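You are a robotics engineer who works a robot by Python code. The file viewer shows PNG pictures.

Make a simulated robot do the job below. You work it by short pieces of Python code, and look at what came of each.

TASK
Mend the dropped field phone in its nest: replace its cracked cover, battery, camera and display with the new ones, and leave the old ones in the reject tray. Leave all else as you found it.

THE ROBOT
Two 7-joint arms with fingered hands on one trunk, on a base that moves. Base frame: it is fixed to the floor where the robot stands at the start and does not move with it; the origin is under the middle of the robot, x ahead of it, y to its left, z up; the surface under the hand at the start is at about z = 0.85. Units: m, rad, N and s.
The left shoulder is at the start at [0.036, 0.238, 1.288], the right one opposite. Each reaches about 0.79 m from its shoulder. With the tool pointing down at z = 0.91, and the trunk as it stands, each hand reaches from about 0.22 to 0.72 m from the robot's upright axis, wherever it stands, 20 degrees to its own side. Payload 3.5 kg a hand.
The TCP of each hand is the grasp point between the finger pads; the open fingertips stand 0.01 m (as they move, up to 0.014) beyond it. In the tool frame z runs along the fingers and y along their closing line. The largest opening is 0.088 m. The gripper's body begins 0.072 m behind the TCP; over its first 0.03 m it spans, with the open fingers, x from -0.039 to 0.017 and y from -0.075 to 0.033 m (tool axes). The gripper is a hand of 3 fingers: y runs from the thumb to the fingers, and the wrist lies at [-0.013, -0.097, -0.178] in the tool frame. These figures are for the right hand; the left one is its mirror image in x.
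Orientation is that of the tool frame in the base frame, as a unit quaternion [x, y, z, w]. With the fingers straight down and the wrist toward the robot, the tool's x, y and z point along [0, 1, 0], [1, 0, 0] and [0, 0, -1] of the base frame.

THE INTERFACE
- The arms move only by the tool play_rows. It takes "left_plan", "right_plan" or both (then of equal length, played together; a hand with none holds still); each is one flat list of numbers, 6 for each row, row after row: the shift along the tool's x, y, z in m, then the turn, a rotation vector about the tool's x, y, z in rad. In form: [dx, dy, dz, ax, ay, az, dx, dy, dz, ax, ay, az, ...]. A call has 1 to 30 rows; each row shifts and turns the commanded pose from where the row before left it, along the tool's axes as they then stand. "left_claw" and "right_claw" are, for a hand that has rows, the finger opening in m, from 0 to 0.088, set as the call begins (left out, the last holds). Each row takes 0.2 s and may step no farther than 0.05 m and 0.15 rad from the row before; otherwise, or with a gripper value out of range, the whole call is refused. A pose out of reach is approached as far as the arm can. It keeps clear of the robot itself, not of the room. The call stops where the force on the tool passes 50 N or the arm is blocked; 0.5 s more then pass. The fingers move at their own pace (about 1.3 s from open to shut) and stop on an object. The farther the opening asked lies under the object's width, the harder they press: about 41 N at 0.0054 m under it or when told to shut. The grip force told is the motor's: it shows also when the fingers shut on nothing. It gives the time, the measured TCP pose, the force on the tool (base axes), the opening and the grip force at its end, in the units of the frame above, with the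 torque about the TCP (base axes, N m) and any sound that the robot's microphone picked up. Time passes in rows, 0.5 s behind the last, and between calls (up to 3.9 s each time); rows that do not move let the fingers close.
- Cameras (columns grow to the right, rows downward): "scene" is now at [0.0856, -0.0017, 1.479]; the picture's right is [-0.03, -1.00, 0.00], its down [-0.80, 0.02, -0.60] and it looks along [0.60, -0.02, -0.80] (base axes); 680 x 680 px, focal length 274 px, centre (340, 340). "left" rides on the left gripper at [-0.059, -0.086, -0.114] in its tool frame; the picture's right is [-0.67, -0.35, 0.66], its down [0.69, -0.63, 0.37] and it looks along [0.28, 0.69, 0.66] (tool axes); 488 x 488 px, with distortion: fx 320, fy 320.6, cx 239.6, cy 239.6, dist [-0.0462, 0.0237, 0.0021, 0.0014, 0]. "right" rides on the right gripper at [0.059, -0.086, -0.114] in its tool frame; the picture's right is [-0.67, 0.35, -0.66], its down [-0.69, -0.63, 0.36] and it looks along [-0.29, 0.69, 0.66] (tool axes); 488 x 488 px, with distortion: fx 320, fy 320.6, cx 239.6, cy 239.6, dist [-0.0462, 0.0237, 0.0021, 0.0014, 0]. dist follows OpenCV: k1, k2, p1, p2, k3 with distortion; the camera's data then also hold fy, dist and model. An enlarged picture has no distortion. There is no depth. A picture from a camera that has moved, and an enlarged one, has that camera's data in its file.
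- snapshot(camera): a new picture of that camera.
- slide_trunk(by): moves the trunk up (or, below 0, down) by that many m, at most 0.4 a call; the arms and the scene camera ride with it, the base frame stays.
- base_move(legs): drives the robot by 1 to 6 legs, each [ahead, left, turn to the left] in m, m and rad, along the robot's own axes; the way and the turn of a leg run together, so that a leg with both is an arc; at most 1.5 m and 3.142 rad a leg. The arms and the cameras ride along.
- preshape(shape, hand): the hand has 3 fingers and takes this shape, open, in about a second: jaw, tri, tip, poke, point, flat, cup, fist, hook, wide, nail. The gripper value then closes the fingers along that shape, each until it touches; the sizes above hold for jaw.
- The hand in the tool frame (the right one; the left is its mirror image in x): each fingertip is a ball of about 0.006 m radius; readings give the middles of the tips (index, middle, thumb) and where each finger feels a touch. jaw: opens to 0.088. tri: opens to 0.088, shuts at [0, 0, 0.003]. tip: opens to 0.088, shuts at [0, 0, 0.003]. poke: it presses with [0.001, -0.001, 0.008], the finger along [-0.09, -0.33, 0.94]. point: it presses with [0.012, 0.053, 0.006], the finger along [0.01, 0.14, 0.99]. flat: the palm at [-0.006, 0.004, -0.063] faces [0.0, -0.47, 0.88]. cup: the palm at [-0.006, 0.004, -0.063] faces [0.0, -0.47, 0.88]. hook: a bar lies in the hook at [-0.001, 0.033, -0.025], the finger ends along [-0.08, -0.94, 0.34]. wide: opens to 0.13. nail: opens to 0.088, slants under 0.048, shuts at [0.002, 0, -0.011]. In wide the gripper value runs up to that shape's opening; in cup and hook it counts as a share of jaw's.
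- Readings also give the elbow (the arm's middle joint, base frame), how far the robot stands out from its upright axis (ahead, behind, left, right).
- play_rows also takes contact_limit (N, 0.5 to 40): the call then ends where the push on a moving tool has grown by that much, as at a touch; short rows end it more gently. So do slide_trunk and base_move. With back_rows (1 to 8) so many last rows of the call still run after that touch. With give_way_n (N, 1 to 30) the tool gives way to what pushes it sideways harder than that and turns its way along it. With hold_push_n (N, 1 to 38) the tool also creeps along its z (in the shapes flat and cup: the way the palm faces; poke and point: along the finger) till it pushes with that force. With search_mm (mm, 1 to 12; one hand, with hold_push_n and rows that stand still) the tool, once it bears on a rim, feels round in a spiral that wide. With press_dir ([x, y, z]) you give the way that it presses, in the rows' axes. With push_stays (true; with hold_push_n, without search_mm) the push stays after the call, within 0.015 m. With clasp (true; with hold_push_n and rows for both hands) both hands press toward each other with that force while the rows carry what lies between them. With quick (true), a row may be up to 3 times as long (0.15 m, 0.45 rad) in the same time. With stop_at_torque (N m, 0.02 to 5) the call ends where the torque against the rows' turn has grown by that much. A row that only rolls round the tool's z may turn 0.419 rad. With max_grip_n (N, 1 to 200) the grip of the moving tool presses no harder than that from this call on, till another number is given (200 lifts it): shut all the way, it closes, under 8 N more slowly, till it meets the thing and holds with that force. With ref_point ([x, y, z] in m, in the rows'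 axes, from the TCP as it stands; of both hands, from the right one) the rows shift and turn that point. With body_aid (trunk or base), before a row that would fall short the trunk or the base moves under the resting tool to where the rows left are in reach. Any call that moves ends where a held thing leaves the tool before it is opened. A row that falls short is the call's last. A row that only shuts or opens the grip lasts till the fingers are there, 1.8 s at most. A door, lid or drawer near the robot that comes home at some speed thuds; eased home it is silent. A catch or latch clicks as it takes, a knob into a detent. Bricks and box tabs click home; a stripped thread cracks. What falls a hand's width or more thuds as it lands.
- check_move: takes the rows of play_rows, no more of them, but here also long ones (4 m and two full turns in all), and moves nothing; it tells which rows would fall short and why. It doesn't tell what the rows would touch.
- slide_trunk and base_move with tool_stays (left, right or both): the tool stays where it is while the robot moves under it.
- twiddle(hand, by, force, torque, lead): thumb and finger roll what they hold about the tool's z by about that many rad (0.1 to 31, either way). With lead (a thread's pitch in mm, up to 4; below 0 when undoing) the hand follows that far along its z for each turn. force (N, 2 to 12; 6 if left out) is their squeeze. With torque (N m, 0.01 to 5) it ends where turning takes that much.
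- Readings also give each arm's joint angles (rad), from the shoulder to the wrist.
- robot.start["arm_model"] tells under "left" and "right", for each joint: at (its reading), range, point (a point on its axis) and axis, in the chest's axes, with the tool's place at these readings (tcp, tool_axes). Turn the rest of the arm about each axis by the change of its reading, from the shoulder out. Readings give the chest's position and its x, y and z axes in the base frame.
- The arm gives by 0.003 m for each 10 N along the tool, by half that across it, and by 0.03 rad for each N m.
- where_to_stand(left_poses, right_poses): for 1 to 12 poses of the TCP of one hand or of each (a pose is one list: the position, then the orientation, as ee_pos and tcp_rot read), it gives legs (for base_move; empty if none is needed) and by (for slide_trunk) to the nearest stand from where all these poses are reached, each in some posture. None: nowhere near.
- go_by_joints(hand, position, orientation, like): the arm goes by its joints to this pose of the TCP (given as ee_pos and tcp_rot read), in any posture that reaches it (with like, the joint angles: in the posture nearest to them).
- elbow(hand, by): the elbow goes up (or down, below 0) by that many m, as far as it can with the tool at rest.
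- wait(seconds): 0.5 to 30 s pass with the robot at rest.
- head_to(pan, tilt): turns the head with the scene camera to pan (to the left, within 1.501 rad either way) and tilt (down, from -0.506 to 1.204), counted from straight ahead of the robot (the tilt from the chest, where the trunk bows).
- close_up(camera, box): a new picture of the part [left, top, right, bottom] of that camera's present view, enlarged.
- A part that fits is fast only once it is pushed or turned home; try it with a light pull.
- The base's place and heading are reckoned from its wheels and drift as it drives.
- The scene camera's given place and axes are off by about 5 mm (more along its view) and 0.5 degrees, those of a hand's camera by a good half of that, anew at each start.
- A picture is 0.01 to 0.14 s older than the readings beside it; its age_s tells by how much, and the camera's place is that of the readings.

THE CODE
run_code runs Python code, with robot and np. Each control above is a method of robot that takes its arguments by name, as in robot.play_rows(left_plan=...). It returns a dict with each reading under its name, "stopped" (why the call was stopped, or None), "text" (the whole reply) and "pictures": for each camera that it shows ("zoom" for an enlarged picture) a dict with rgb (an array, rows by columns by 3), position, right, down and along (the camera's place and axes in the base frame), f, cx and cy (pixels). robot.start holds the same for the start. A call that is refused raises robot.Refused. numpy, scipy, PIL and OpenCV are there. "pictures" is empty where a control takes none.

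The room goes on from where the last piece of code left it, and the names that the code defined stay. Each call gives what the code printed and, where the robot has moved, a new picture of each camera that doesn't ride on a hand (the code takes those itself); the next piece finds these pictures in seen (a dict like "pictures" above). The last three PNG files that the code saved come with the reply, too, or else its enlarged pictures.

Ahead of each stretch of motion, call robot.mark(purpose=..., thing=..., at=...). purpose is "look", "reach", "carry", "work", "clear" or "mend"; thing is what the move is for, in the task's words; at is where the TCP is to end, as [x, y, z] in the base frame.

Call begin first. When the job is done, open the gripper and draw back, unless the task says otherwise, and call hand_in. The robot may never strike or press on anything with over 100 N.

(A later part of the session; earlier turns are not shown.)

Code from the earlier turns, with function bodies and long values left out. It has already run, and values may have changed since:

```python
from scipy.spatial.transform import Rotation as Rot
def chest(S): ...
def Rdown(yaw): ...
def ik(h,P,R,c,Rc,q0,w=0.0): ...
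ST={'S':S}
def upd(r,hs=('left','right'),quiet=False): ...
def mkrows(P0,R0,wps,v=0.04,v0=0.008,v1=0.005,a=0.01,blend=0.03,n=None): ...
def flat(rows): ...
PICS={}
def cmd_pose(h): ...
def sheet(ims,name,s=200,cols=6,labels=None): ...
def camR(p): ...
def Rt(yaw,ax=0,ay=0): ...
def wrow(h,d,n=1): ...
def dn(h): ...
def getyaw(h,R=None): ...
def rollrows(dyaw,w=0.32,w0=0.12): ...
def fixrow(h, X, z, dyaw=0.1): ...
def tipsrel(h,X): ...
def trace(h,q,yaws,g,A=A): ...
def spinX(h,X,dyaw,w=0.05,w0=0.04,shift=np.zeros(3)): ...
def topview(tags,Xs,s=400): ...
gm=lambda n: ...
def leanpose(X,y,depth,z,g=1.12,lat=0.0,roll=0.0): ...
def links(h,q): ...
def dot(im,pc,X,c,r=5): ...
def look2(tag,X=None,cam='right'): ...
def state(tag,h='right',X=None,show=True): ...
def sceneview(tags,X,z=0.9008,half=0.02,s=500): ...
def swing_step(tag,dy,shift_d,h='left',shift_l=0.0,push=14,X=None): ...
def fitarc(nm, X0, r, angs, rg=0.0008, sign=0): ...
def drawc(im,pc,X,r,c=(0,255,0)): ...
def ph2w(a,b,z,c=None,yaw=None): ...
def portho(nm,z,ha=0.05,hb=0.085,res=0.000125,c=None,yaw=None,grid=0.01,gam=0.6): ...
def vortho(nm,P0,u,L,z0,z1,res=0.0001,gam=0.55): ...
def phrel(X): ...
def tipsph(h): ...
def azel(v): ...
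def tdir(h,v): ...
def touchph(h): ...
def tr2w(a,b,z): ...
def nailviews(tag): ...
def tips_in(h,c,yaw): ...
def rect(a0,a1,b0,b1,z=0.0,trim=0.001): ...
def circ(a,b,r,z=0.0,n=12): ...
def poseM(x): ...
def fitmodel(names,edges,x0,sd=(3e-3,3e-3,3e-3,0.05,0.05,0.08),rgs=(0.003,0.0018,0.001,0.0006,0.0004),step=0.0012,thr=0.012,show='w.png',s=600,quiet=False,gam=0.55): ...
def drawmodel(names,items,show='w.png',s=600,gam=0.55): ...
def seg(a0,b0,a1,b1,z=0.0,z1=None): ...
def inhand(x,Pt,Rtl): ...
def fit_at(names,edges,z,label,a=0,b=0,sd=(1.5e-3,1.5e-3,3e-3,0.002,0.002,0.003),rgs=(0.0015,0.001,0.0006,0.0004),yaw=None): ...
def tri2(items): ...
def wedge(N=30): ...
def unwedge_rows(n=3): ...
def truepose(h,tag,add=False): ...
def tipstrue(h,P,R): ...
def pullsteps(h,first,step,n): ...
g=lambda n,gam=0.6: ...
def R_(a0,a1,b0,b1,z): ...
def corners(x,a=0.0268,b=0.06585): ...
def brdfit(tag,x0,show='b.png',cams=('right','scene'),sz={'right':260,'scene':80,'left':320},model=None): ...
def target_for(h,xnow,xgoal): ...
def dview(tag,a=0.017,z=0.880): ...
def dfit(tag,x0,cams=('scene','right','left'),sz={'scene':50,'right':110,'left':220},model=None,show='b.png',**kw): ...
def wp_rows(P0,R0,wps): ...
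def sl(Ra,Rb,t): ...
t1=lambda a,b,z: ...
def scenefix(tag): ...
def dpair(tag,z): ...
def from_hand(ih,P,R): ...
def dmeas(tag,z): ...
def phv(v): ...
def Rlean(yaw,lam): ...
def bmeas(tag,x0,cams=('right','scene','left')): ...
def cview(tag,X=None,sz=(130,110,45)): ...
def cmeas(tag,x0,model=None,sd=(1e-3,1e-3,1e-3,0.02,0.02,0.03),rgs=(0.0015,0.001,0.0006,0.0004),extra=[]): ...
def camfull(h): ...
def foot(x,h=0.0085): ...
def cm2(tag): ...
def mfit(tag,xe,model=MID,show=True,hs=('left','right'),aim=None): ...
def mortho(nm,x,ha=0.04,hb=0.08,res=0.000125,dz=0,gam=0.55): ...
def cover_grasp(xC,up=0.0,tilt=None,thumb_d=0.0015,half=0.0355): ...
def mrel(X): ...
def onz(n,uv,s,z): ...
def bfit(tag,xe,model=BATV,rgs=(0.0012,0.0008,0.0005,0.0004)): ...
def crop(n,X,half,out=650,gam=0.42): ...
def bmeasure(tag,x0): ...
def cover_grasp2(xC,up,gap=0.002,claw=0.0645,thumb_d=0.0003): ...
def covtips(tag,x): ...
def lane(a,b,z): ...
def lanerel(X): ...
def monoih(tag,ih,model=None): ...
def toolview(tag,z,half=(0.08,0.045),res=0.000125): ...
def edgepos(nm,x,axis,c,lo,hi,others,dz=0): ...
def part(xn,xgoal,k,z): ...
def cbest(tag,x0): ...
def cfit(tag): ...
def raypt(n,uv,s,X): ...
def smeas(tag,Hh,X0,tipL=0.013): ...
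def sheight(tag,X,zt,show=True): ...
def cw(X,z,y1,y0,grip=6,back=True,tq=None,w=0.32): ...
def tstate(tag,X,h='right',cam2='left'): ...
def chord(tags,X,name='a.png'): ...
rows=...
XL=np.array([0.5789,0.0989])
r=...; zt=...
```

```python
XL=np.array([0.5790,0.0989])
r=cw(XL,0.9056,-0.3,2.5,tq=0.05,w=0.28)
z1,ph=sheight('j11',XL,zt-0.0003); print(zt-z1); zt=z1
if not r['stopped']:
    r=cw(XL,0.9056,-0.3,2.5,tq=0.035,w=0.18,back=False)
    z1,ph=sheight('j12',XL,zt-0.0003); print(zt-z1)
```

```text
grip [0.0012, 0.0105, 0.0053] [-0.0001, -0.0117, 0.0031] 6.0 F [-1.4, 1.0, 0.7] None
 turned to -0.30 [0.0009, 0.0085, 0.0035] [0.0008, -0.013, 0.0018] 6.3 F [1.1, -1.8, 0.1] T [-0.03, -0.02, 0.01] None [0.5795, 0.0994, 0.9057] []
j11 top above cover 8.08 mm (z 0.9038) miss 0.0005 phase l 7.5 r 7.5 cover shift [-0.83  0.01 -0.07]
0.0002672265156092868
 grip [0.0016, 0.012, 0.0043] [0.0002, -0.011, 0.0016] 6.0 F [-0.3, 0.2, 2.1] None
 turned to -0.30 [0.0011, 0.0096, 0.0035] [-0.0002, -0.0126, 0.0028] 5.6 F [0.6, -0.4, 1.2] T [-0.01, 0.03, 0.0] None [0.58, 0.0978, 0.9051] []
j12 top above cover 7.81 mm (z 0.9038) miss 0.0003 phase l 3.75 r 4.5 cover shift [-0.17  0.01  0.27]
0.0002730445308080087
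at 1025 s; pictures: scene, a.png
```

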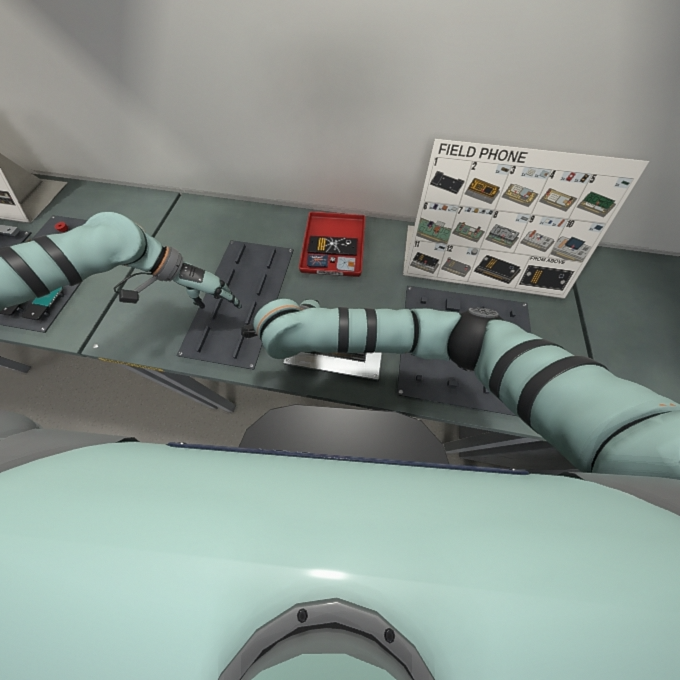

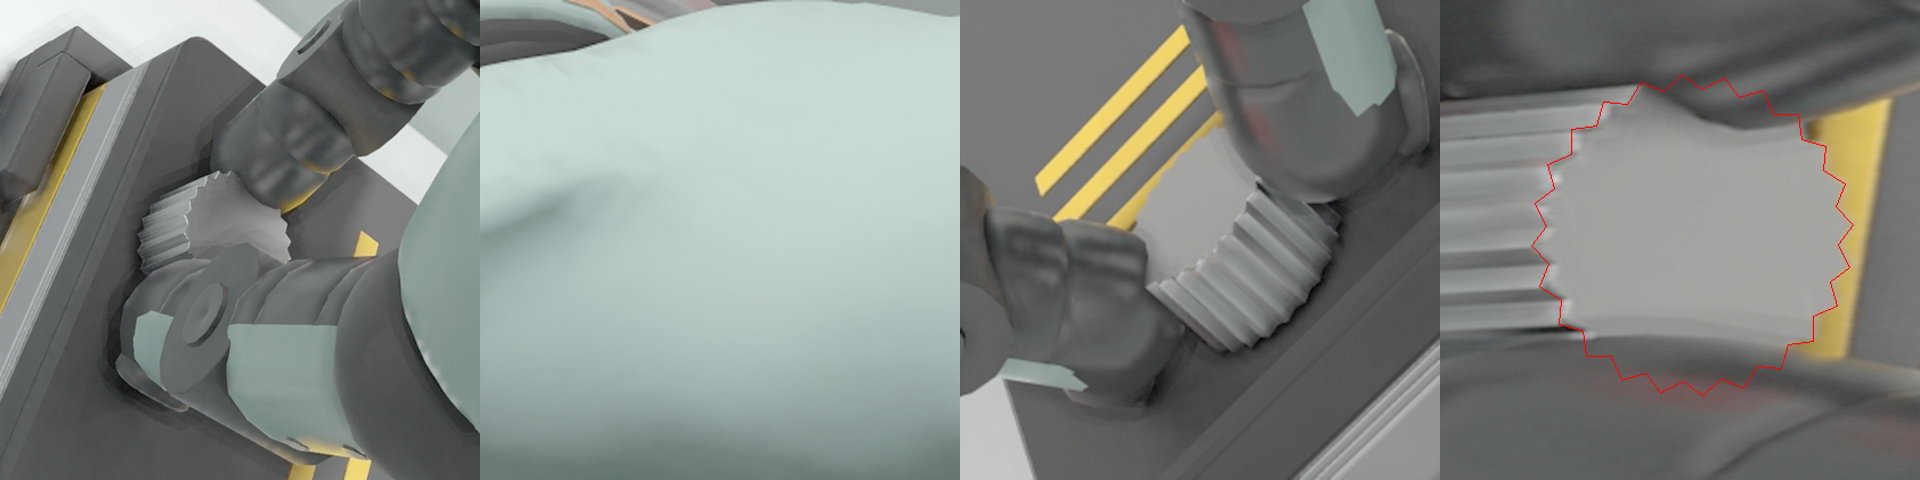

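```python
zt=z1
upd(robot.play_rows(right_plan=flat(np.vstack([np.zeros((2,6)),rollrows(2.5-getyaw('right'),w=0.4)])),right_claw=0.023),('right',),True)
z1,ph=sheight('j13',XL,0.9035,show=False)
r=cw(XL,0.9056,-0.3,2.5,tq=0.035,w=0.16,back=False)
z1,ph=sheight('j14',XL,0.9034)
```

```text
j13 top above cover 7.80 mm (z 0.9038) miss 0.0006 phase l 3.75 r 3.75 cover shift [-0.41 -0.    0.25]
 grip [-0.0001, 0.0094, 0.004] [-0.0005, -0.0123, 0.0026] 6.1 F [-0.3, 1.8, 0.1] None
 turned to 0.12 [0.0012, 0.0091, 0.0034] [-0.0025, -0.0121, 0.0025] 5.7 F [0.7, -0.8, 1.6] T [0.02, -0.01, 0.05] stopped in row 16 (right hand): the torque grew by the amount asked; the commanded pose is now the measured one [0.5791, 0.0966, 0.9061] []
j14 top above cover 7.52 mm (z 0.9036) miss 0.0002 phase l 6.0 r 6.75 cover shift [-0.34  0.    0.34]
at 1034 s; pictures: scene, a.png
```

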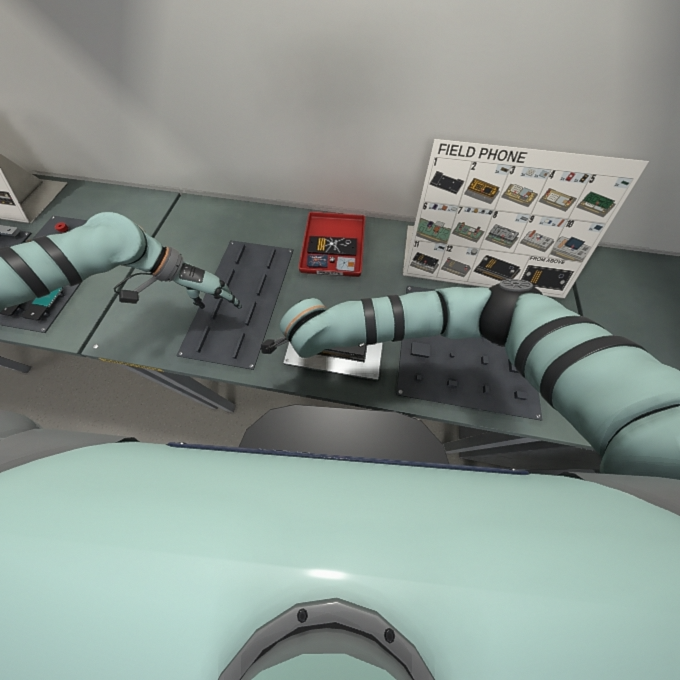

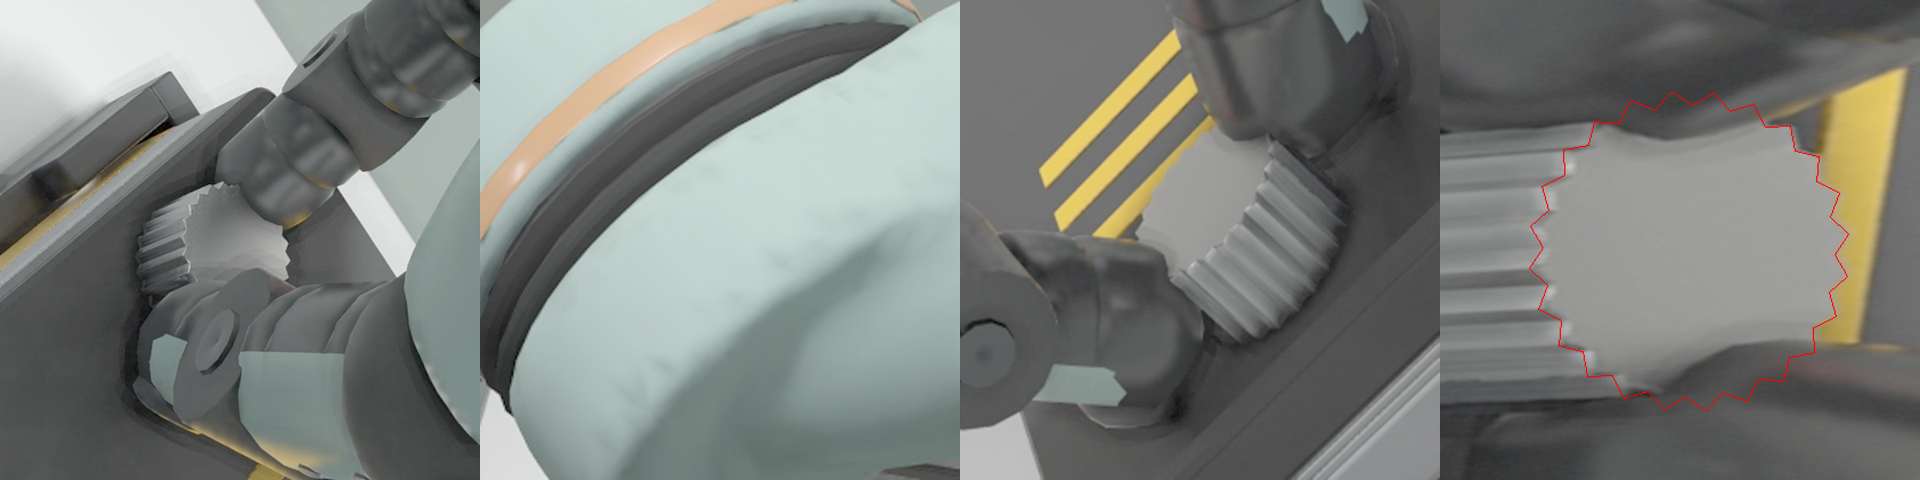

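```python
SLm=np.array([0.5789,0.0989,0.9034])
P0,R0=cmd_pose('right'); RV=np.array([0.53,-0.19,0.95])
wr=[(P0+[0,0,0.035],R0),(np.array([0.555,-0.04,0.96]),Rdown(0.8)),(RV,Rdown(1.45))]
b=np.vstack([np.zeros((1,6)),mkrows(P0,R0,wr,v=0.04,v0=0.006,v1=0.006,blend=0.02)])
Pl,Rl=cmd_pose('left'); print(Pl,getyaw('left'))
PA,RA=leanpose(SLm,0.5,-0.030,0.925,g=-1.3); PB,_=leanpose(SLm,0.5,-0.005,0.912,g=-1.3); PCc,_=leanpose(SLm,0.5,-0.0038,0.9035,g=-1.3)
wl=[(np.array([0.59,0.25,0.955]),Rt(-0.6,0,-0.55)),(PA,RA),(PB,RA),(PCc,RA)]
a=mkrows(Pl,Rl,wl,v=0.04,v0=0.008,v1=0.003,blend=0.012); print(len(a),len(b),np.linalg.norm(a[:,3:],axis=1).max())
n=min(30,len(a)+4); a=np.vstack([np.zeros((n-len(a),6)),a]); b=np.vstack([b,np.zeros((n-len(b),6))])
print(robot.check_move(left_plan=flat(a),right_plan=flat(b))['text'][:500])
cc,RR=chest(ST['S']); q=np.array(ST['S']['left_joint angles'])
for P,R in wl+[leanpose(SLm,y,-0.003,0.9,g=-1.3) for y in (0.25,0,-0.25,-0.45)]:
    q,ep,er,mg=ik('left',P,R,cc,RR,q); pts,_=links('left',q); print(q.round(2),'%.4f mg %.2f'%(ep,mg),'elbow',pts[3].round(2),'wrist',pts[5].round(3))
print(PICS['M10']['left_joint angles'],PICS['M10']['left_elbow'],PICS['M2']['left_joint angles'])
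# distance between the hands along the way
def traj(h,rows):
    P,R=cmd_pose(h); out=[]
    for w in rows:
        P=P+R@w[:3]; R=R@Rot.from_rotvec(w[3:]).as_matrix(); s=1 if h=='right' else -1
        out.append(np.array([P+R@np.array(v) for v in ([0,0,0],[0,0.04,-0.06],[s*0.059,-0.086,-0.114],[-s*0.013,-0.097,-0.178],[0,-0.03,-0.09])]))
    return out
print([round(min(np.linalg.norm(x[:,None]-y[None],axis=2).ravel()),2) for x,y in zip(traj('left',a),traj('right',b))])
print([round(x[:,2].min(),3) for x in traj('left',a)])
sheet([g('M10s',0.5),g('M2s',0.5),g('M8s',0.5)],'a.png',600,3)
```

```text
[0.6204 0.2989 0.934 ] -1.5537626605696893
25 17 0.1199310674494925
every row is in reach
left fingertips at the last pose, as now bent (base frame): [[0.615, 0.118, 0.902], [0.555, 0.136, 0.906], [0.541, 0.08, 0.903]]
right fingertips at the last pose, as now bent (base frame): [[0.53, -0.181, 0.947], [0.537, -0.193, 0.999], [0.531, -0.202, 0.948]]
[ 0.59  1.44 -1.1   1.96  2.2  -0.5  -0.14] 0.0000 mg 0.56 elbow [0.37 0.55 1.24] wrist [0.569 0.39  1.1  ]
[-0.15  0.73 -0.83  2.06  1.86  0.63 -0.33] 0.0000 mg 0.45 elbow [0.23 0.45 1.04] wrist [0.396 0.232 0.96 ]
[-0.1   0.65 -0.85  1.98  1.85  0.64 -0.35] 0.0000 mg 0.53 elbow [0.24 0.43 1.02] wrist [0.408 0.21  0.947]
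[-0.1   0.63 -0.85  1.95  1.82  0.62 -0.31] 0.0000 mg 0.57 elbow [0.24 0.43 1.02] wrist [0.408 0.209 0.939]
[-0.02  0.73 -0.83  1.89  1.75  0.3   0.01] 0.0000 mg 0.62 elbow [0.27 0.45 1.04] wrist [0.441 0.247 0.935]
[ 0.36  0.95 -1.23  1.81  1.23  0.42  0.72] 0.0000 mg 0.71 elbow [0.36 0.48 1.1 ] wrist [0.482 0.277 0.935]
[ 0.71  0.98 -1.61  1.67  0.83  0.61  1.18] 0.0000 mg 0.84 elbow [0.44 0.47 1.14] wrist [0.529 0.295 0.935]
[ 0.91  0.92 -1.82  1.54  0.56  0.8   1.4 ] 0.0000 mg 0.74 elbow [0.48 0.45 1.16] wrist [0.569 0.301 0.935]
[-0.438, 0.056, -0.309, 1.897, 1.108, -0.211, 0.326] [0.1354, 0.2791, 0.9965] [0.106, 0.55, -0.449, 1.536, 2.258, -1.025, 0.038]
[np.float64(0.16), np.float64(0.16), np.float64(0.16), np.float64(0.16), np.float64(0.18), np.float64(0.2), np.float64(0.22), np.float64(0.24), np.float64(0.26), np.float64(0.28), np.float64(0.31), np.float64(0.33), np.float64(0.36), np.float64(0.38), np.float64(0.39), np.float64(0.39), np.float64(0.38), np.float64(0.37), np.float64(0.36), np.float64(0.35), np.float64(0.34), np.float64(0.33), np.float64(0.32), np.float64(0.31), np.float64(0.3), np.float64(0.29), np.float64(0.28), np.float64(0.28), np.float64(0.28)]
[np.float64(0.934), np.float64(0.934), np.float64(0.934), np.float64(0.934), np.float64(0.934), np.float64(0.936), np.float64(0.937), np.float64(0.939), np.float64(0.942), np.float64(0.944), np.float64(0.946), np.float64(0.949), np.float64(0.951), np.float64(0.953), np.float64(0.954), np.float64(0.952), np.float64(0.949), np.float64(0.946), np.float64(0.943), np.float64(0.941), np.float64(0.938), np.float64(0.935), np.float64(0.932), np.float64(0.93), np.float64(0.927), np.float64(0.924), np.float64(0.916), np.float64(0.906), np.float64(0.904)]
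at 1034 s; pictures: scene, a.png
```

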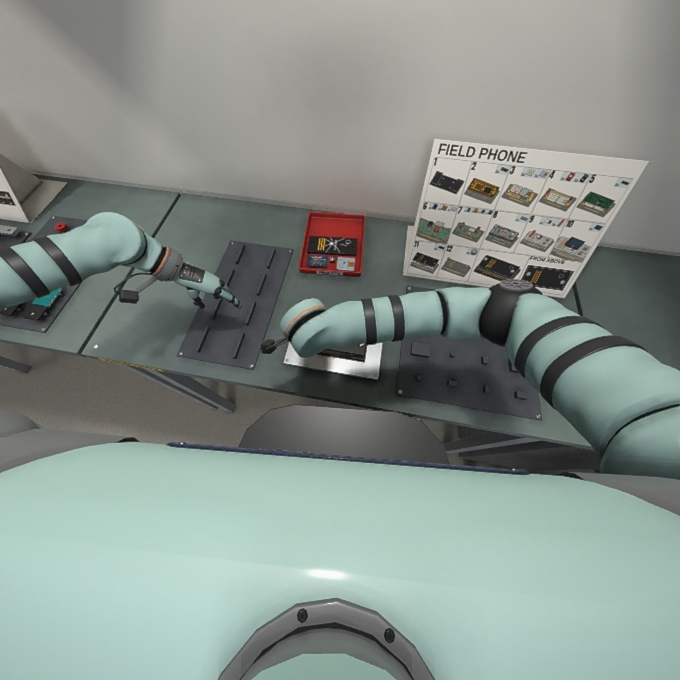

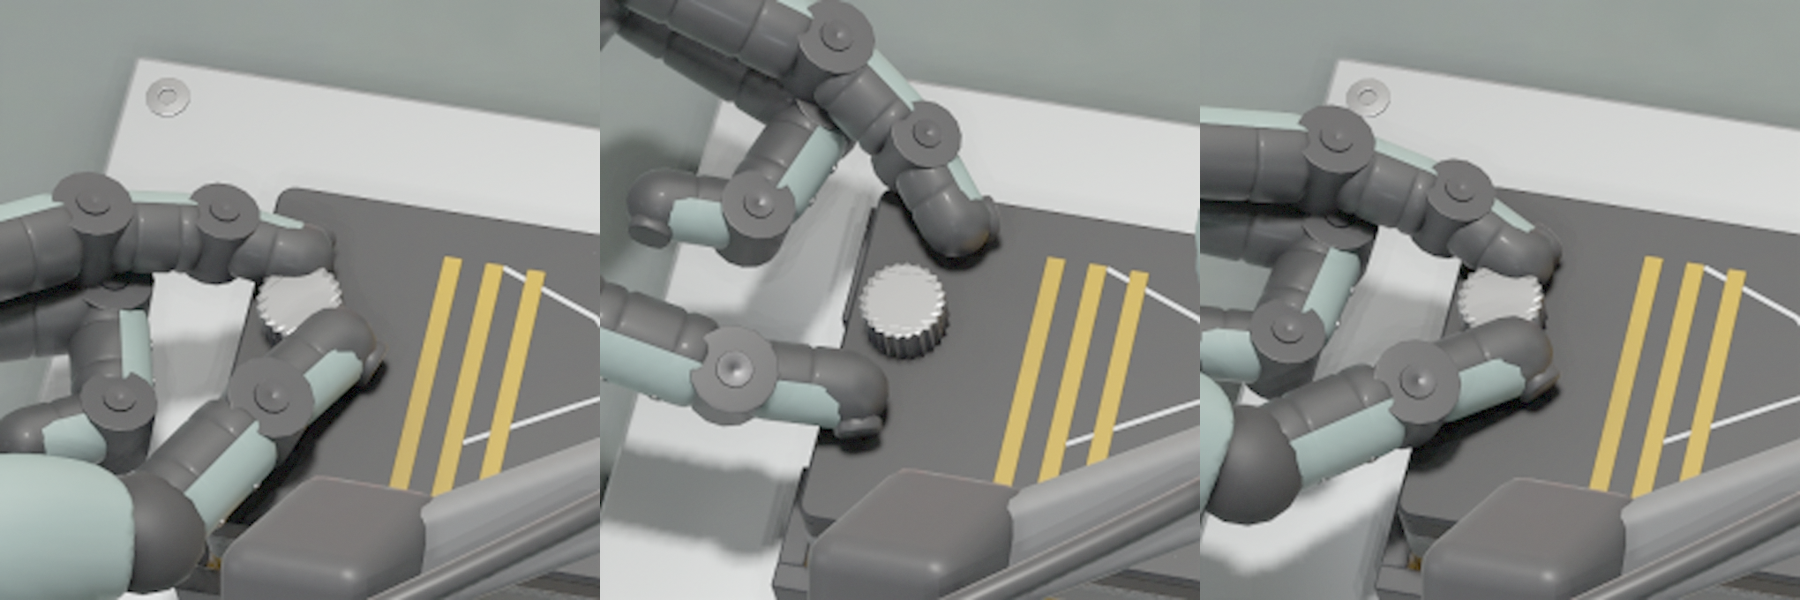

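```python
y0=0.36
PA,RA=leanpose(SLm,y0,-0.030,0.925,g=-1.3); PB,_=leanpose(SLm,y0,-0.005,0.913,g=-1.3); PCc,_=leanpose(SLm,y0,-0.0038,0.9035,g=-1.3)
wl=[(np.array([0.59,0.25,0.955]),Rt(-0.7,0,-0.55)),(PA,RA),(PB,RA),(PCc,RA)]
a=mkrows(Pl,Rl,wl,v=0.04,v0=0.008,v1=0.002,a=0.007,blend=0.010)
b=np.vstack([np.zeros((1,6)),mkrows(P0,R0,wr,v=0.04,v0=0.006,v1=0.006,blend=0.02)])
n=min(30,len(a)+4); print(len(a),n); a=np.vstack([np.zeros((n-len(a),6)),a]); b=np.vstack([b,np.zeros((n-len(b),6))])
t=robot.check_move(left_plan=flat(a),right_plan=flat(b))['text']; print(t[:100])
assert t.startswith('every row')
robot.mark(purpose='reach',thing='left thumb screw, low grip to tighten it',at=[float(v) for v in PCc])
r=upd(robot.play_rows(left_plan=flat(a),right_plan=flat(b),left_claw=0.023,right_claw=0.025,max_grip_n=6))
o,d,l=tstate('v1',SLm,'left','right'); print(r['left_elbow'])
```

```text
26 30
every row is in reach
left fingertips at the last pose, as now bent (base frame): [[0.617, 0.113, 0.
t 1042.2 stopped: None
left [0.5754 0.1013 0.9037] yaw 0.355 zax [ 0.335 -0.903 -0.268] F [1.3, 0.0, 0.0] T [0.05, -0.01, 0.0] w 0.0216 gf 0.1 q [-0.17  0.6  -0.69  1.94  1.99  0.27 -0.36] tips [[-0.0009, 0.0165, 0.003], [0.0083, -0.0031, -0.0392], [-0.0002, -0.0177, 0.0024]]
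right [ 0.5298 -0.1903  0.9483] yaw 1.453 zax [-0.002  0.002 -1.   ] F [0.3, 0.0, 0.5] T [-0.01, 0.03, 0.01] w 0.0261 gf 0.2 q [ 1.33  1.33 -1.88  2.11  2.06 -0.44 -0.83] tips [[-0.0001, 0.0189, 0.0027], [-0.0072, -0.004, -0.0401], [0.0007, -0.0194, 0.0019]]
  | left joints allow a turn about the tool's z of: [0.0, -0.873]
  | right joints allow a turn about the tool's z of: [0.0, -4.538]
v1 read -3.47 cam -4.06 pic -4.15 cmd -3.28 latm 2.45 latcam 1.16 latc -0.08 Fd 0.45 Fl -1.22 Fz 0.00 Tz -0.00 Tr 0.03 ph 6.00 zi 0.39 zt -0.18 gap 34.21 gf 0.10 ai -0.33 at -1.11  [0.5792 0.0991 0.9034]
   side phase 6.0 scene phase 6.0 scene centre [0.5782 0.0986 0.9034] []
[0.2217, 0.4229, 1.0134]
at 1042 s; pictures: scene, w.png
```

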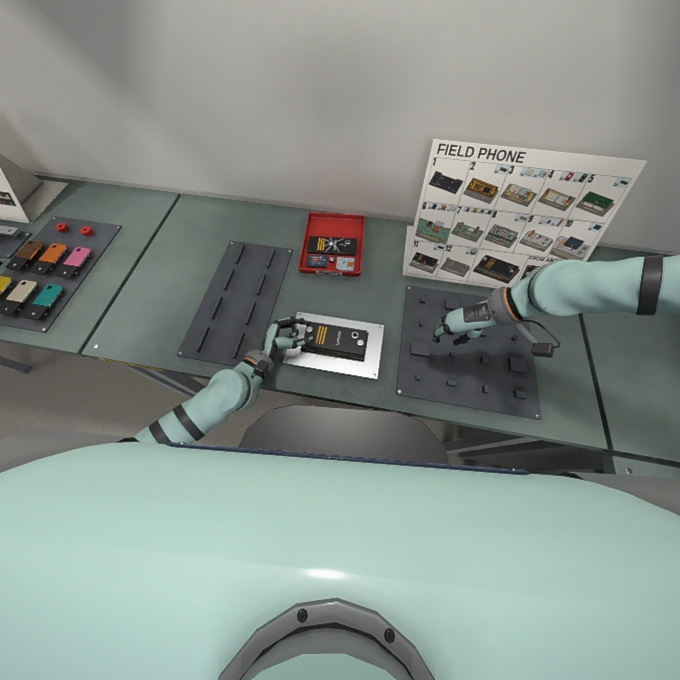

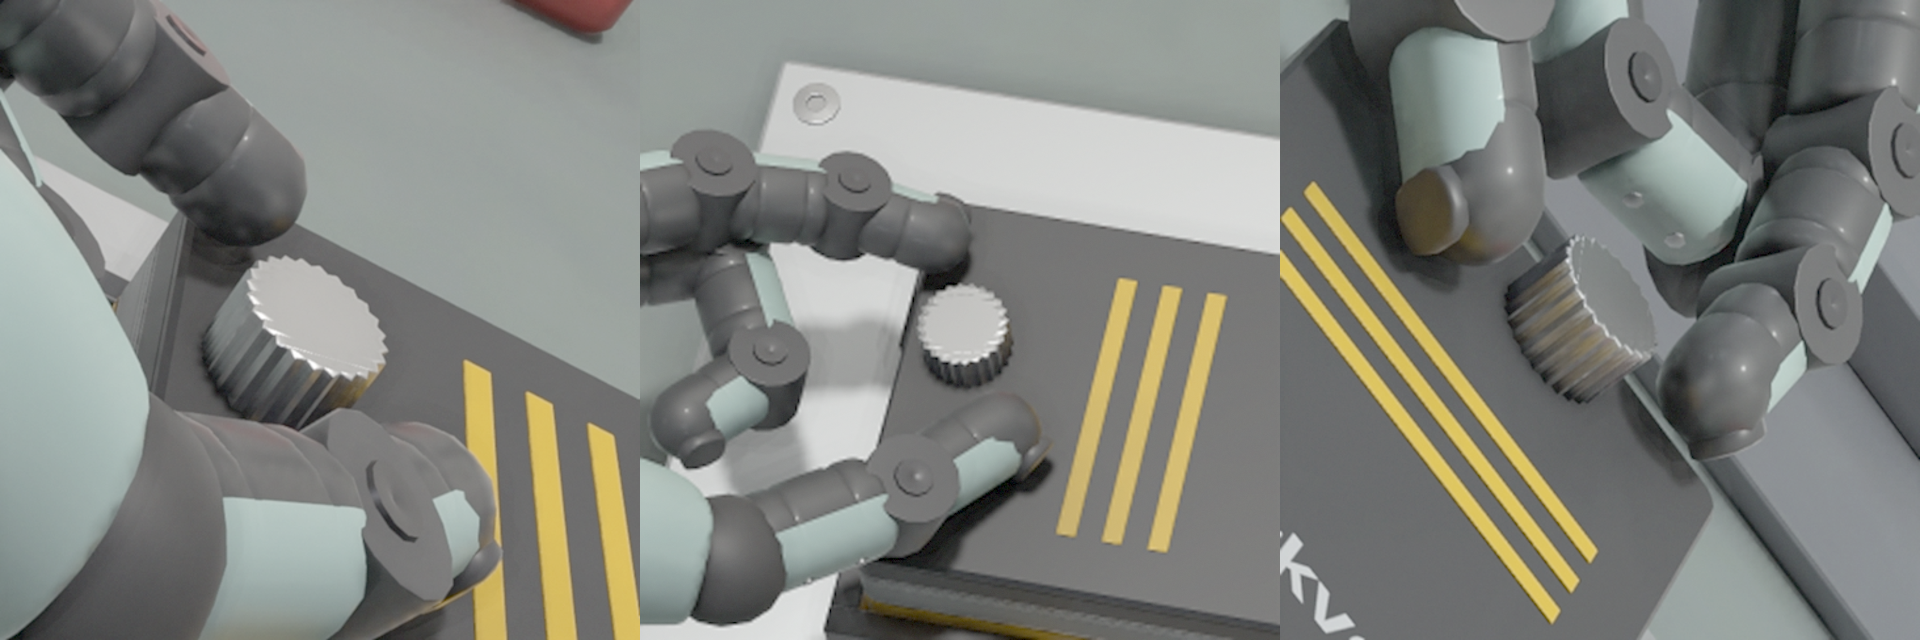

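```python
SLm=np.array([0.5786,0.0988,0.9034])
robot.mark(purpose='work',thing='left thumb screw, tighten it clockwise',at=[0.5790,0.1010,0.8995])
r=upd(robot.play_rows(left_plan=wrow('left',0.0006*d-0.0008*l+[0,0,-0.0017],1)+[0.]*12,left_claw=0.0,max_grip_n=6),('left',))
o,d,l=tstate('v2',SLm,'left','right')
if abs(o['cam']+3.3)<1.5:
    r=upd(robot.play_rows(left_plan=wrow('left',0.7*(-3.0-o['cam'])*1e-3*d+[0,0,-0.005],3)+[0.]*12,hold_push_n=13,press_dir=dn('left')),('left',))
    o,d,l=tstate('v3',SLm,'left','right')
```

```text
t 1043.3 stopped: None
left [0.5774 0.1011 0.9021] yaw 0.355 zax [ 0.335 -0.904 -0.268] F [-0.3, 0.0, -1.3] T [-0.01, 0.05, 0.01] w 0.0081 gf 3.1 q [-0.17  0.59 -0.69  1.93  1.99  0.27 -0.35] tips [[-0.0008, 0.0097, 0.0041], [0.008, -0.0027, -0.0409], [-0.0001, -0.0109, 0.0026]]
  | left_mean force: [-0.36, 0.08, 0.21]
  | left_touch: [[-0.0006, 0.0058, 0.0041], -, [0.0003, -0.0081, 0.0033]]
  | right_mean force: [-0.04, -0.03, 0.28]
  | left joints allow a turn about the tool's z of: [0.0, -0.873]
v2 read -2.57 cam -3.38 pic -3.30 cmd -2.82 latm 0.33 latcam 0.07 latc -1.12 Fd -0.10 Fl 0.28 Fz -1.30 Tz 0.01 Tr -0.05 ph 6.75 zi -1.63 zt -1.90 gap 20.67 gf 3.10 ai 1.59 at -0.04 [[-0.0006, 0.0058, 0.0041], None, [0.0003, -0.0081, 0.0033]] [0.5786 0.0987 0.9034]
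   side phase 6.0 scene phase 6.0 scene centre [0.5782 0.0983 0.9034] []
t 1044.6 stopped: None
left [0.5772 0.0989 0.8997] yaw 0.356 zax [ 0.338 -0.905 -0.259] F [0.8, 1.4, 13.7] T [-0.09, -0.07, 0.0] w 0.0088 gf 6.5 q [-0.18  0.56 -0.66  1.91  1.95  0.22 -0.32] tips [[-0.0008, 0.0097, 0.0041], [0.0068, -0.0018, -0.0479], [-0.0015, -0.0111, 0.0031]]
  | left_mean force: [0.65, 2.01, 14.93]
  | left_touch: [[0.0006, 0.0102, 0.0073], -, [0.0004, -0.0087, 0.0052]]
  | right_mean force: [0.42, -0.31, -0.03]
  | left joints allow a turn about the tool's z of: [0.0, -0.873]
v3 read -0.58 cam -3.89 pic -2.63 cmd -2.01 latm 1.28 latcam 1.03 latc -0.20 Fd -1.03 Fl -1.24 Fz 13.70 Tz -0.00 Tr 0.02 ph 6.75 zi -3.93 zt -3.13 gap 20.84 gf 6.50 ai 3.60 at 2.78 [[0.0006, 0.0102, 0.0073], None, [0.0004, -0.0087, 0.0052]] [0.5806 0.0982 0.9034]
   side phase 6.0 scene phase 6.0 scene centre [0.5784 0.0983 0.9034] []
at 1045 s; pictures: scene, w.png
```

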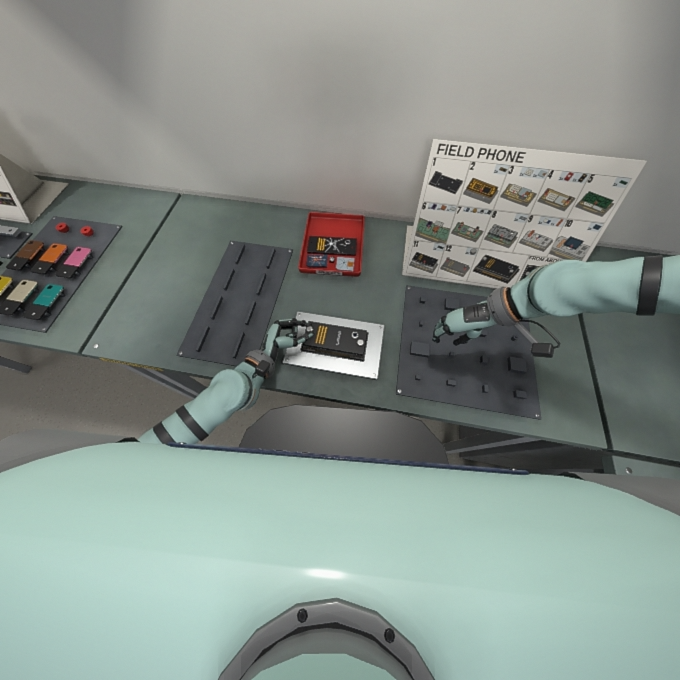

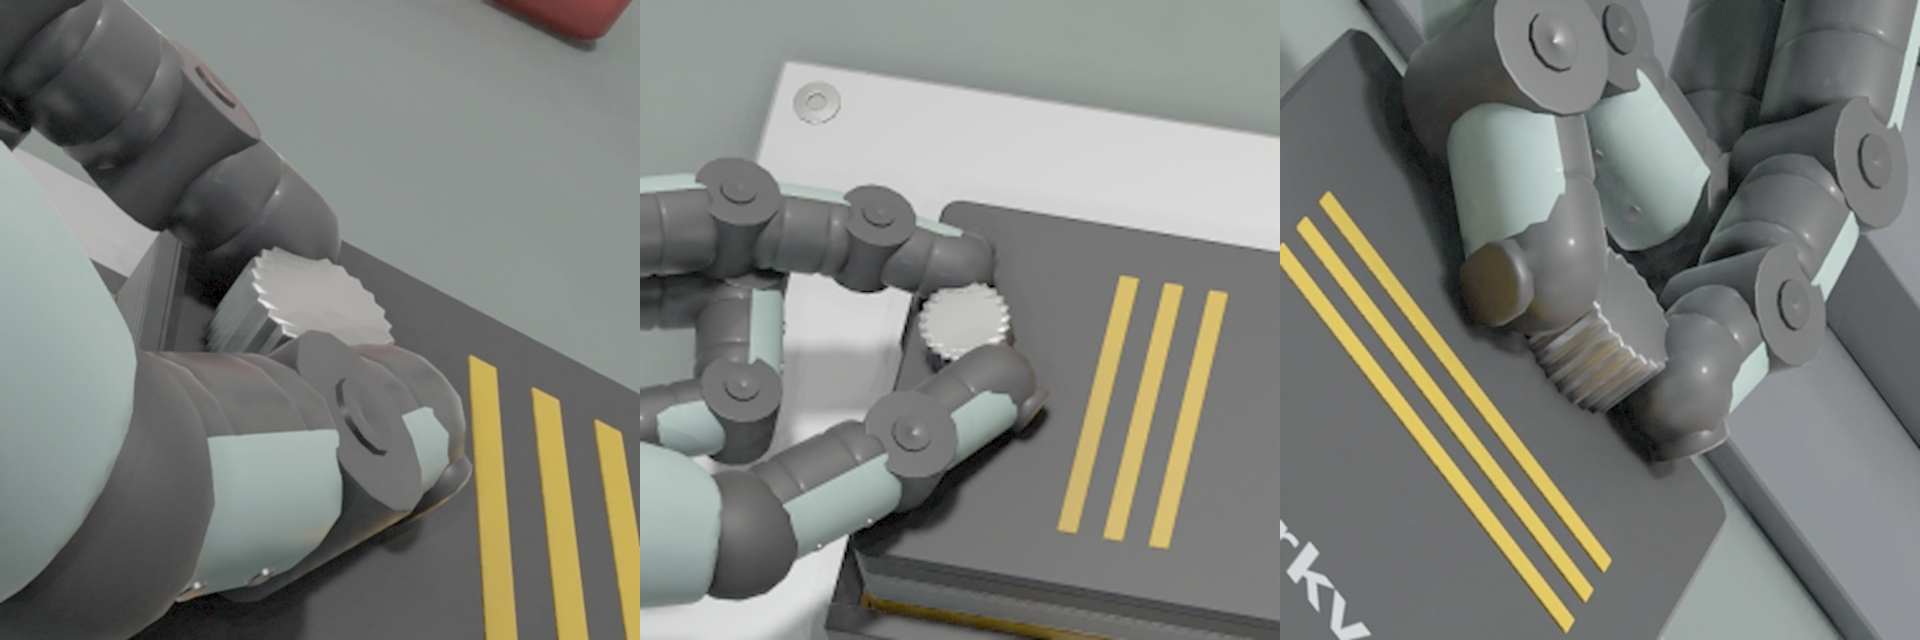

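```python
r=upd(robot.play_rows(left_plan=[0.]*18,max_grip_n=200,hold_push_n=13,press_dir=dn('left')),('left',))
o,d,l=tstate('v4',SLm,'left','right'); chord(['v1','v3','v4'],[0.5784,0.0984,0.9034])
```

```text
t 1045.4 stopped: None
left [0.577  0.0987 0.899 ] yaw 0.357 zax [ 0.34  -0.904 -0.259] F [-2.4, -0.4, 11.1] T [-0.02, -0.18, 0.08] w 0.0086 gf 41.4 q [-0.18  0.56 -0.66  1.91  1.95  0.22 -0.32] tips [[-0.0012, 0.0109, 0.0027], [0.0073, -0.0018, -0.0493], [-0.0019, -0.0077, 0.0016]]
  | left_mean force: [-0.24, -0.16, 12.03]
  | left_touch: [[-0.0019, 0.0088, 0.0042], -, [-0.0024, -0.0048, 0.0022]]
  | right_mean force: [0.03, -0.01, -0.09]
  | left joints allow a turn about the tool's z of: [0.0, -0.873]
v4 read -0.47 cam -2.12 pic -1.97 cmd -2.01 latm 1.53 latcam 1.77 latc -0.20 Fd -0.47 Fl 2.39 Fz 11.10 Tz 0.08 Tr 0.13 ph 6.75 zi -3.84 zt -3.05 gap 18.65 gf 41.40 ai 2.48 at 1.55 [[-0.0019, 0.0088, 0.0042], None, [-0.0024, -0.0048, 0.0022]] [0.5789 0.0988 0.9034]
   side phase 6.0 scene phase 6.0 scene centre [0.5784 0.0985 0.9034] []
at 1045 s; pictures: scene, w.png, a.png
```

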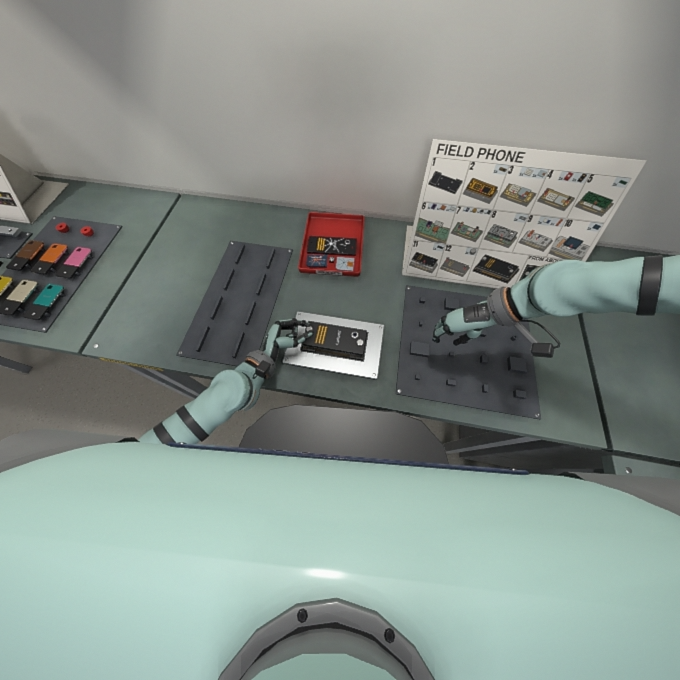

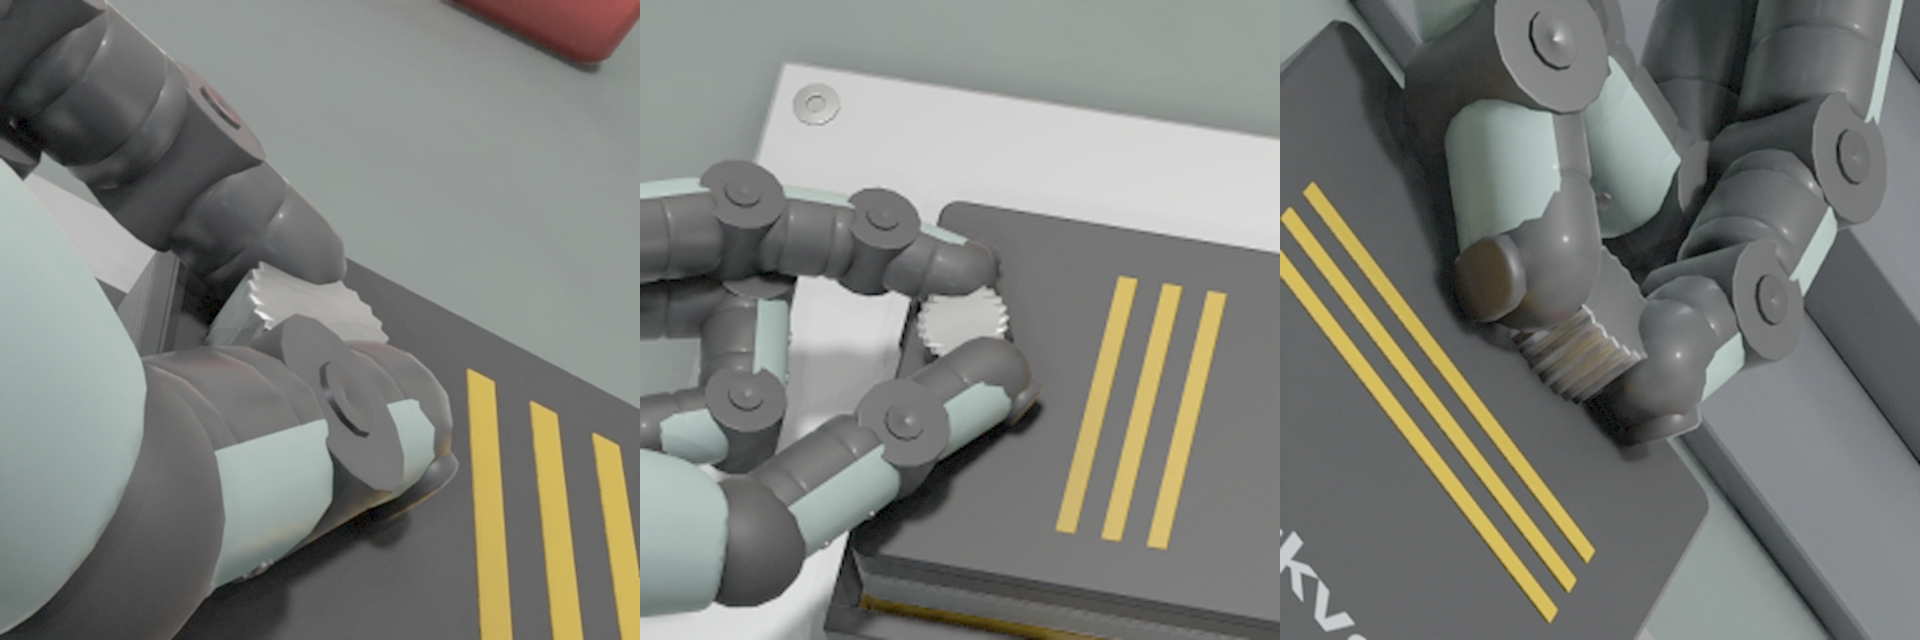

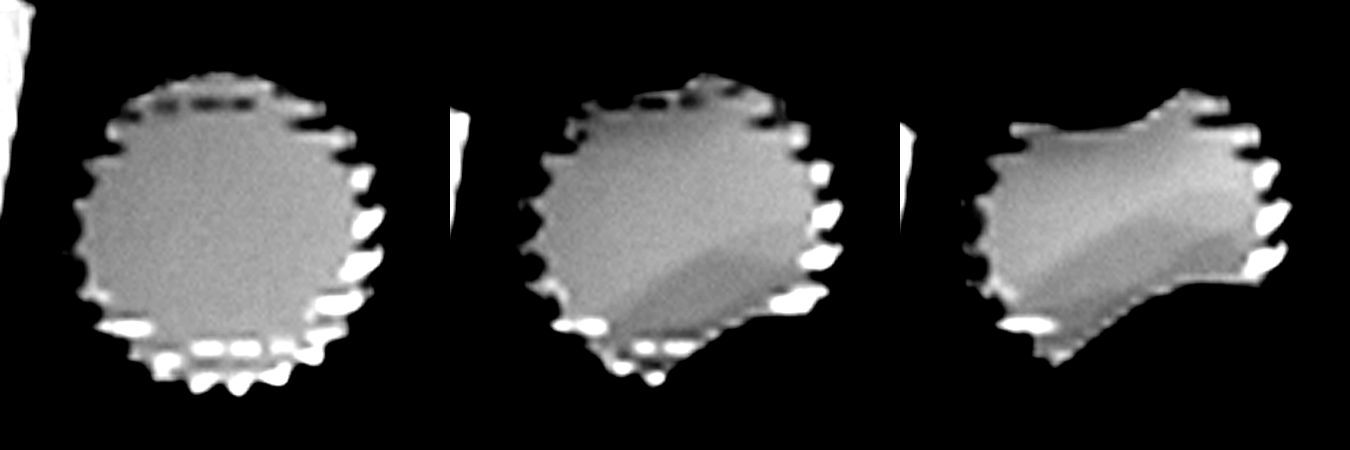

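```python
o=swing_step('v5',-0.16,-1.5,h='left',shift_l=0.7,push=14,X=SLm); print(ST['S']['text'].count('heard'))
o,d,l=tstate('v5',SLm,'left','right'); chord(['v4','v5'],[0.5784,0.0984,0.9034])
```

```text
v5 read 0.15 cam -1.20 pic -1.14 cmd -3.57 latm 1.26 latcam 2.12 latc 0.65 Fd 3.51 Fl 0.82 Fz 16.00 Tz 0.10 Tr 0.11 ph 6.00 zi -3.31 zt -3.34 gap 18.90 gf 41.10 ai 4.15 at 2.17 [[-0.0003, 0.0084, 0.0038], None, [-0.003, -0.0049, 0.0003]] [0.5782 0.0987 0.9034]
0
v5 read 0.15 cam -1.20 pic -1.14 cmd -3.57 latm 1.26 latcam 2.12 latc 0.65 Fd 3.51 Fl 0.82 Fz 16.00 Tz 0.10 Tr 0.11 ph 6.00 zi -3.31 zt -3.34 gap 18.90 gf 41.10 ai 4.15 at 2.17 [[-0.0003, 0.0084, 0.0038], None, [-0.003, -0.0049, 0.0003]] [0.5782 0.0987 0.9034]
   side phase 5.25 scene phase 5.25 scene centre [0.5786 0.0988 0.9034] []
at 1046 s; pictures: scene, w.png, a.png
```

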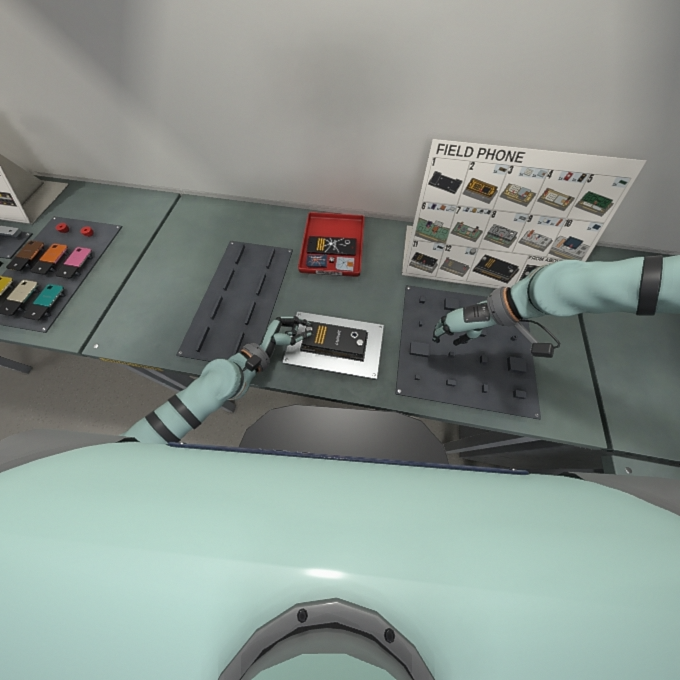

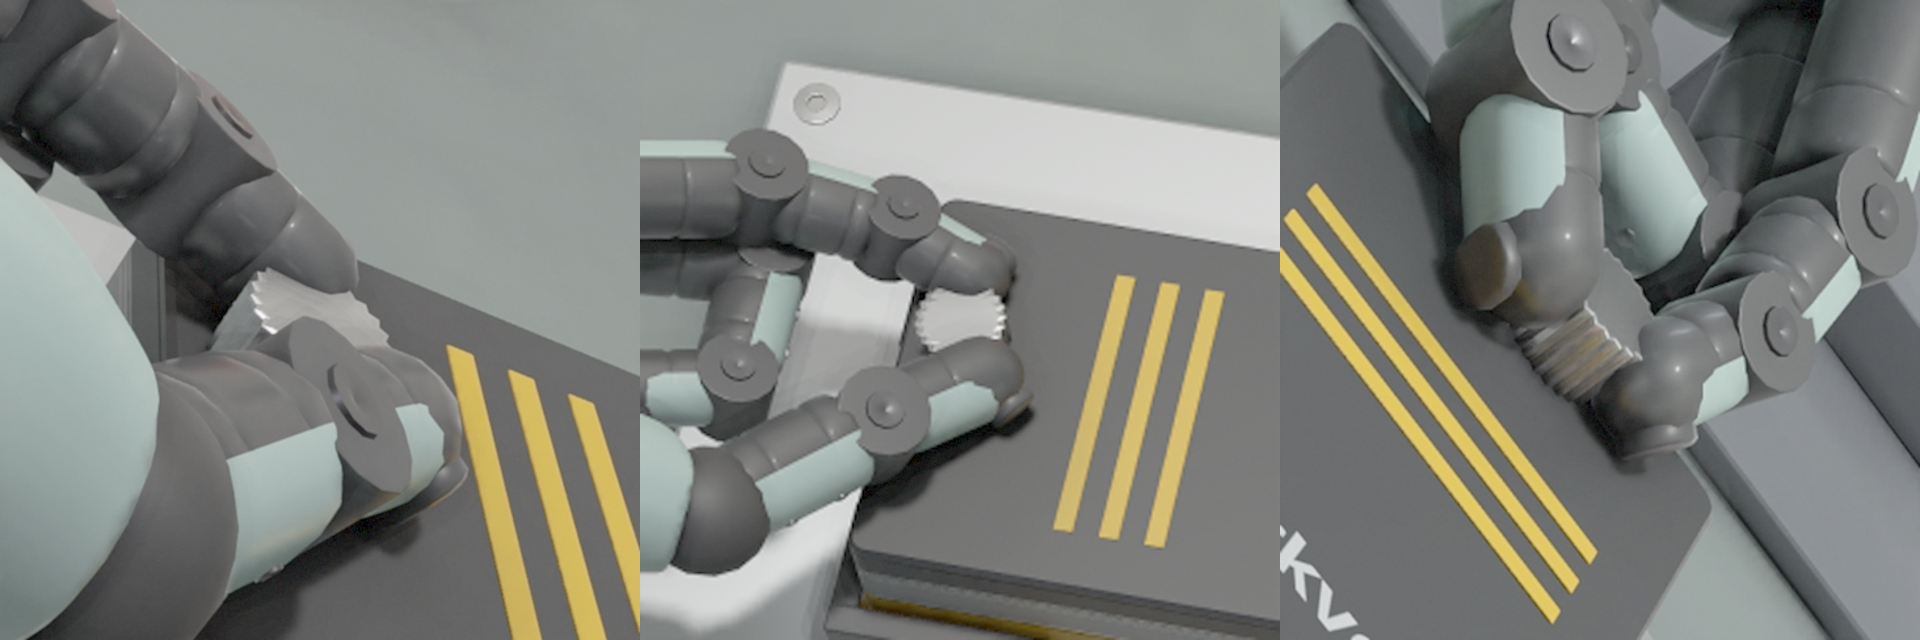

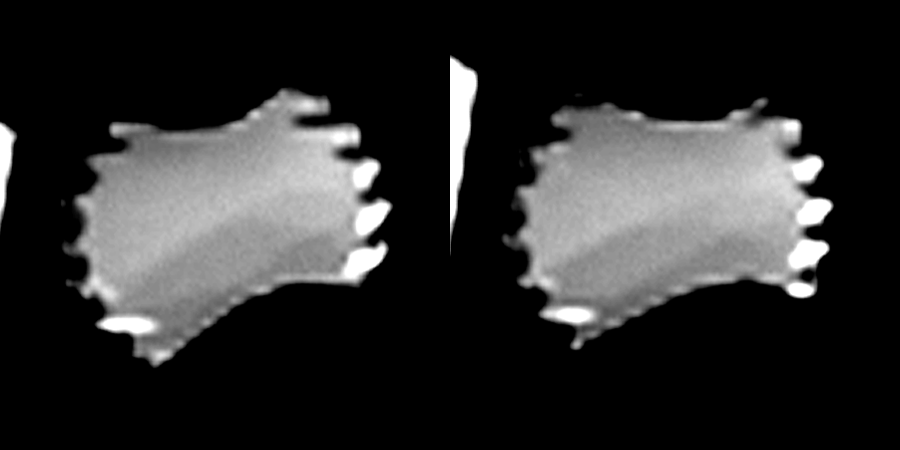

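```python
o=swing_step('v6',-0.15,-2.2,h='left',shift_l=0.3,push=14,X=SLm); print(ST['S']['text'].count('heard'))
o,d,l=tstate('v6',SLm,'left','right'); chord(['v4','v5','v6'],[0.5784,0.0984,0.9034])
```

```text
v6 read -1.65 cam -1.31 pic -2.04 cmd -5.67 latm 0.91 latcam 1.73 latc 0.88 Fd 7.35 Fl 1.20 Fz 12.70 Tz 0.12 Tr 0.12 ph 0.00 zi -3.37 zt -3.46 gap 18.90 gf 40.90 ai 2.36 at 0.36 [[-0.0006, 0.0088, 0.005], None, [-0.0017, -0.0047, 0.0014]] [0.578  0.0995 0.9034]
0
v6 read -1.65 cam -1.31 pic -2.04 cmd -5.67 latm 0.91 latcam 1.73 latc 0.88 Fd 7.35 Fl 1.20 Fz 12.70 Tz 0.12 Tr 0.12 ph 0.00 zi -3.37 zt -3.46 gap 18.90 gf 40.90 ai 2.36 at 0.36 [[-0.0006, 0.0088, 0.005], None, [-0.0017, -0.0047, 0.0014]] [0.578  0.0995 0.9034]
   side phase 14.25 scene phase 14.25 scene centre [0.5787 0.0992 0.9034] []
at 1047 s; pictures: scene, w.png, a.png
```

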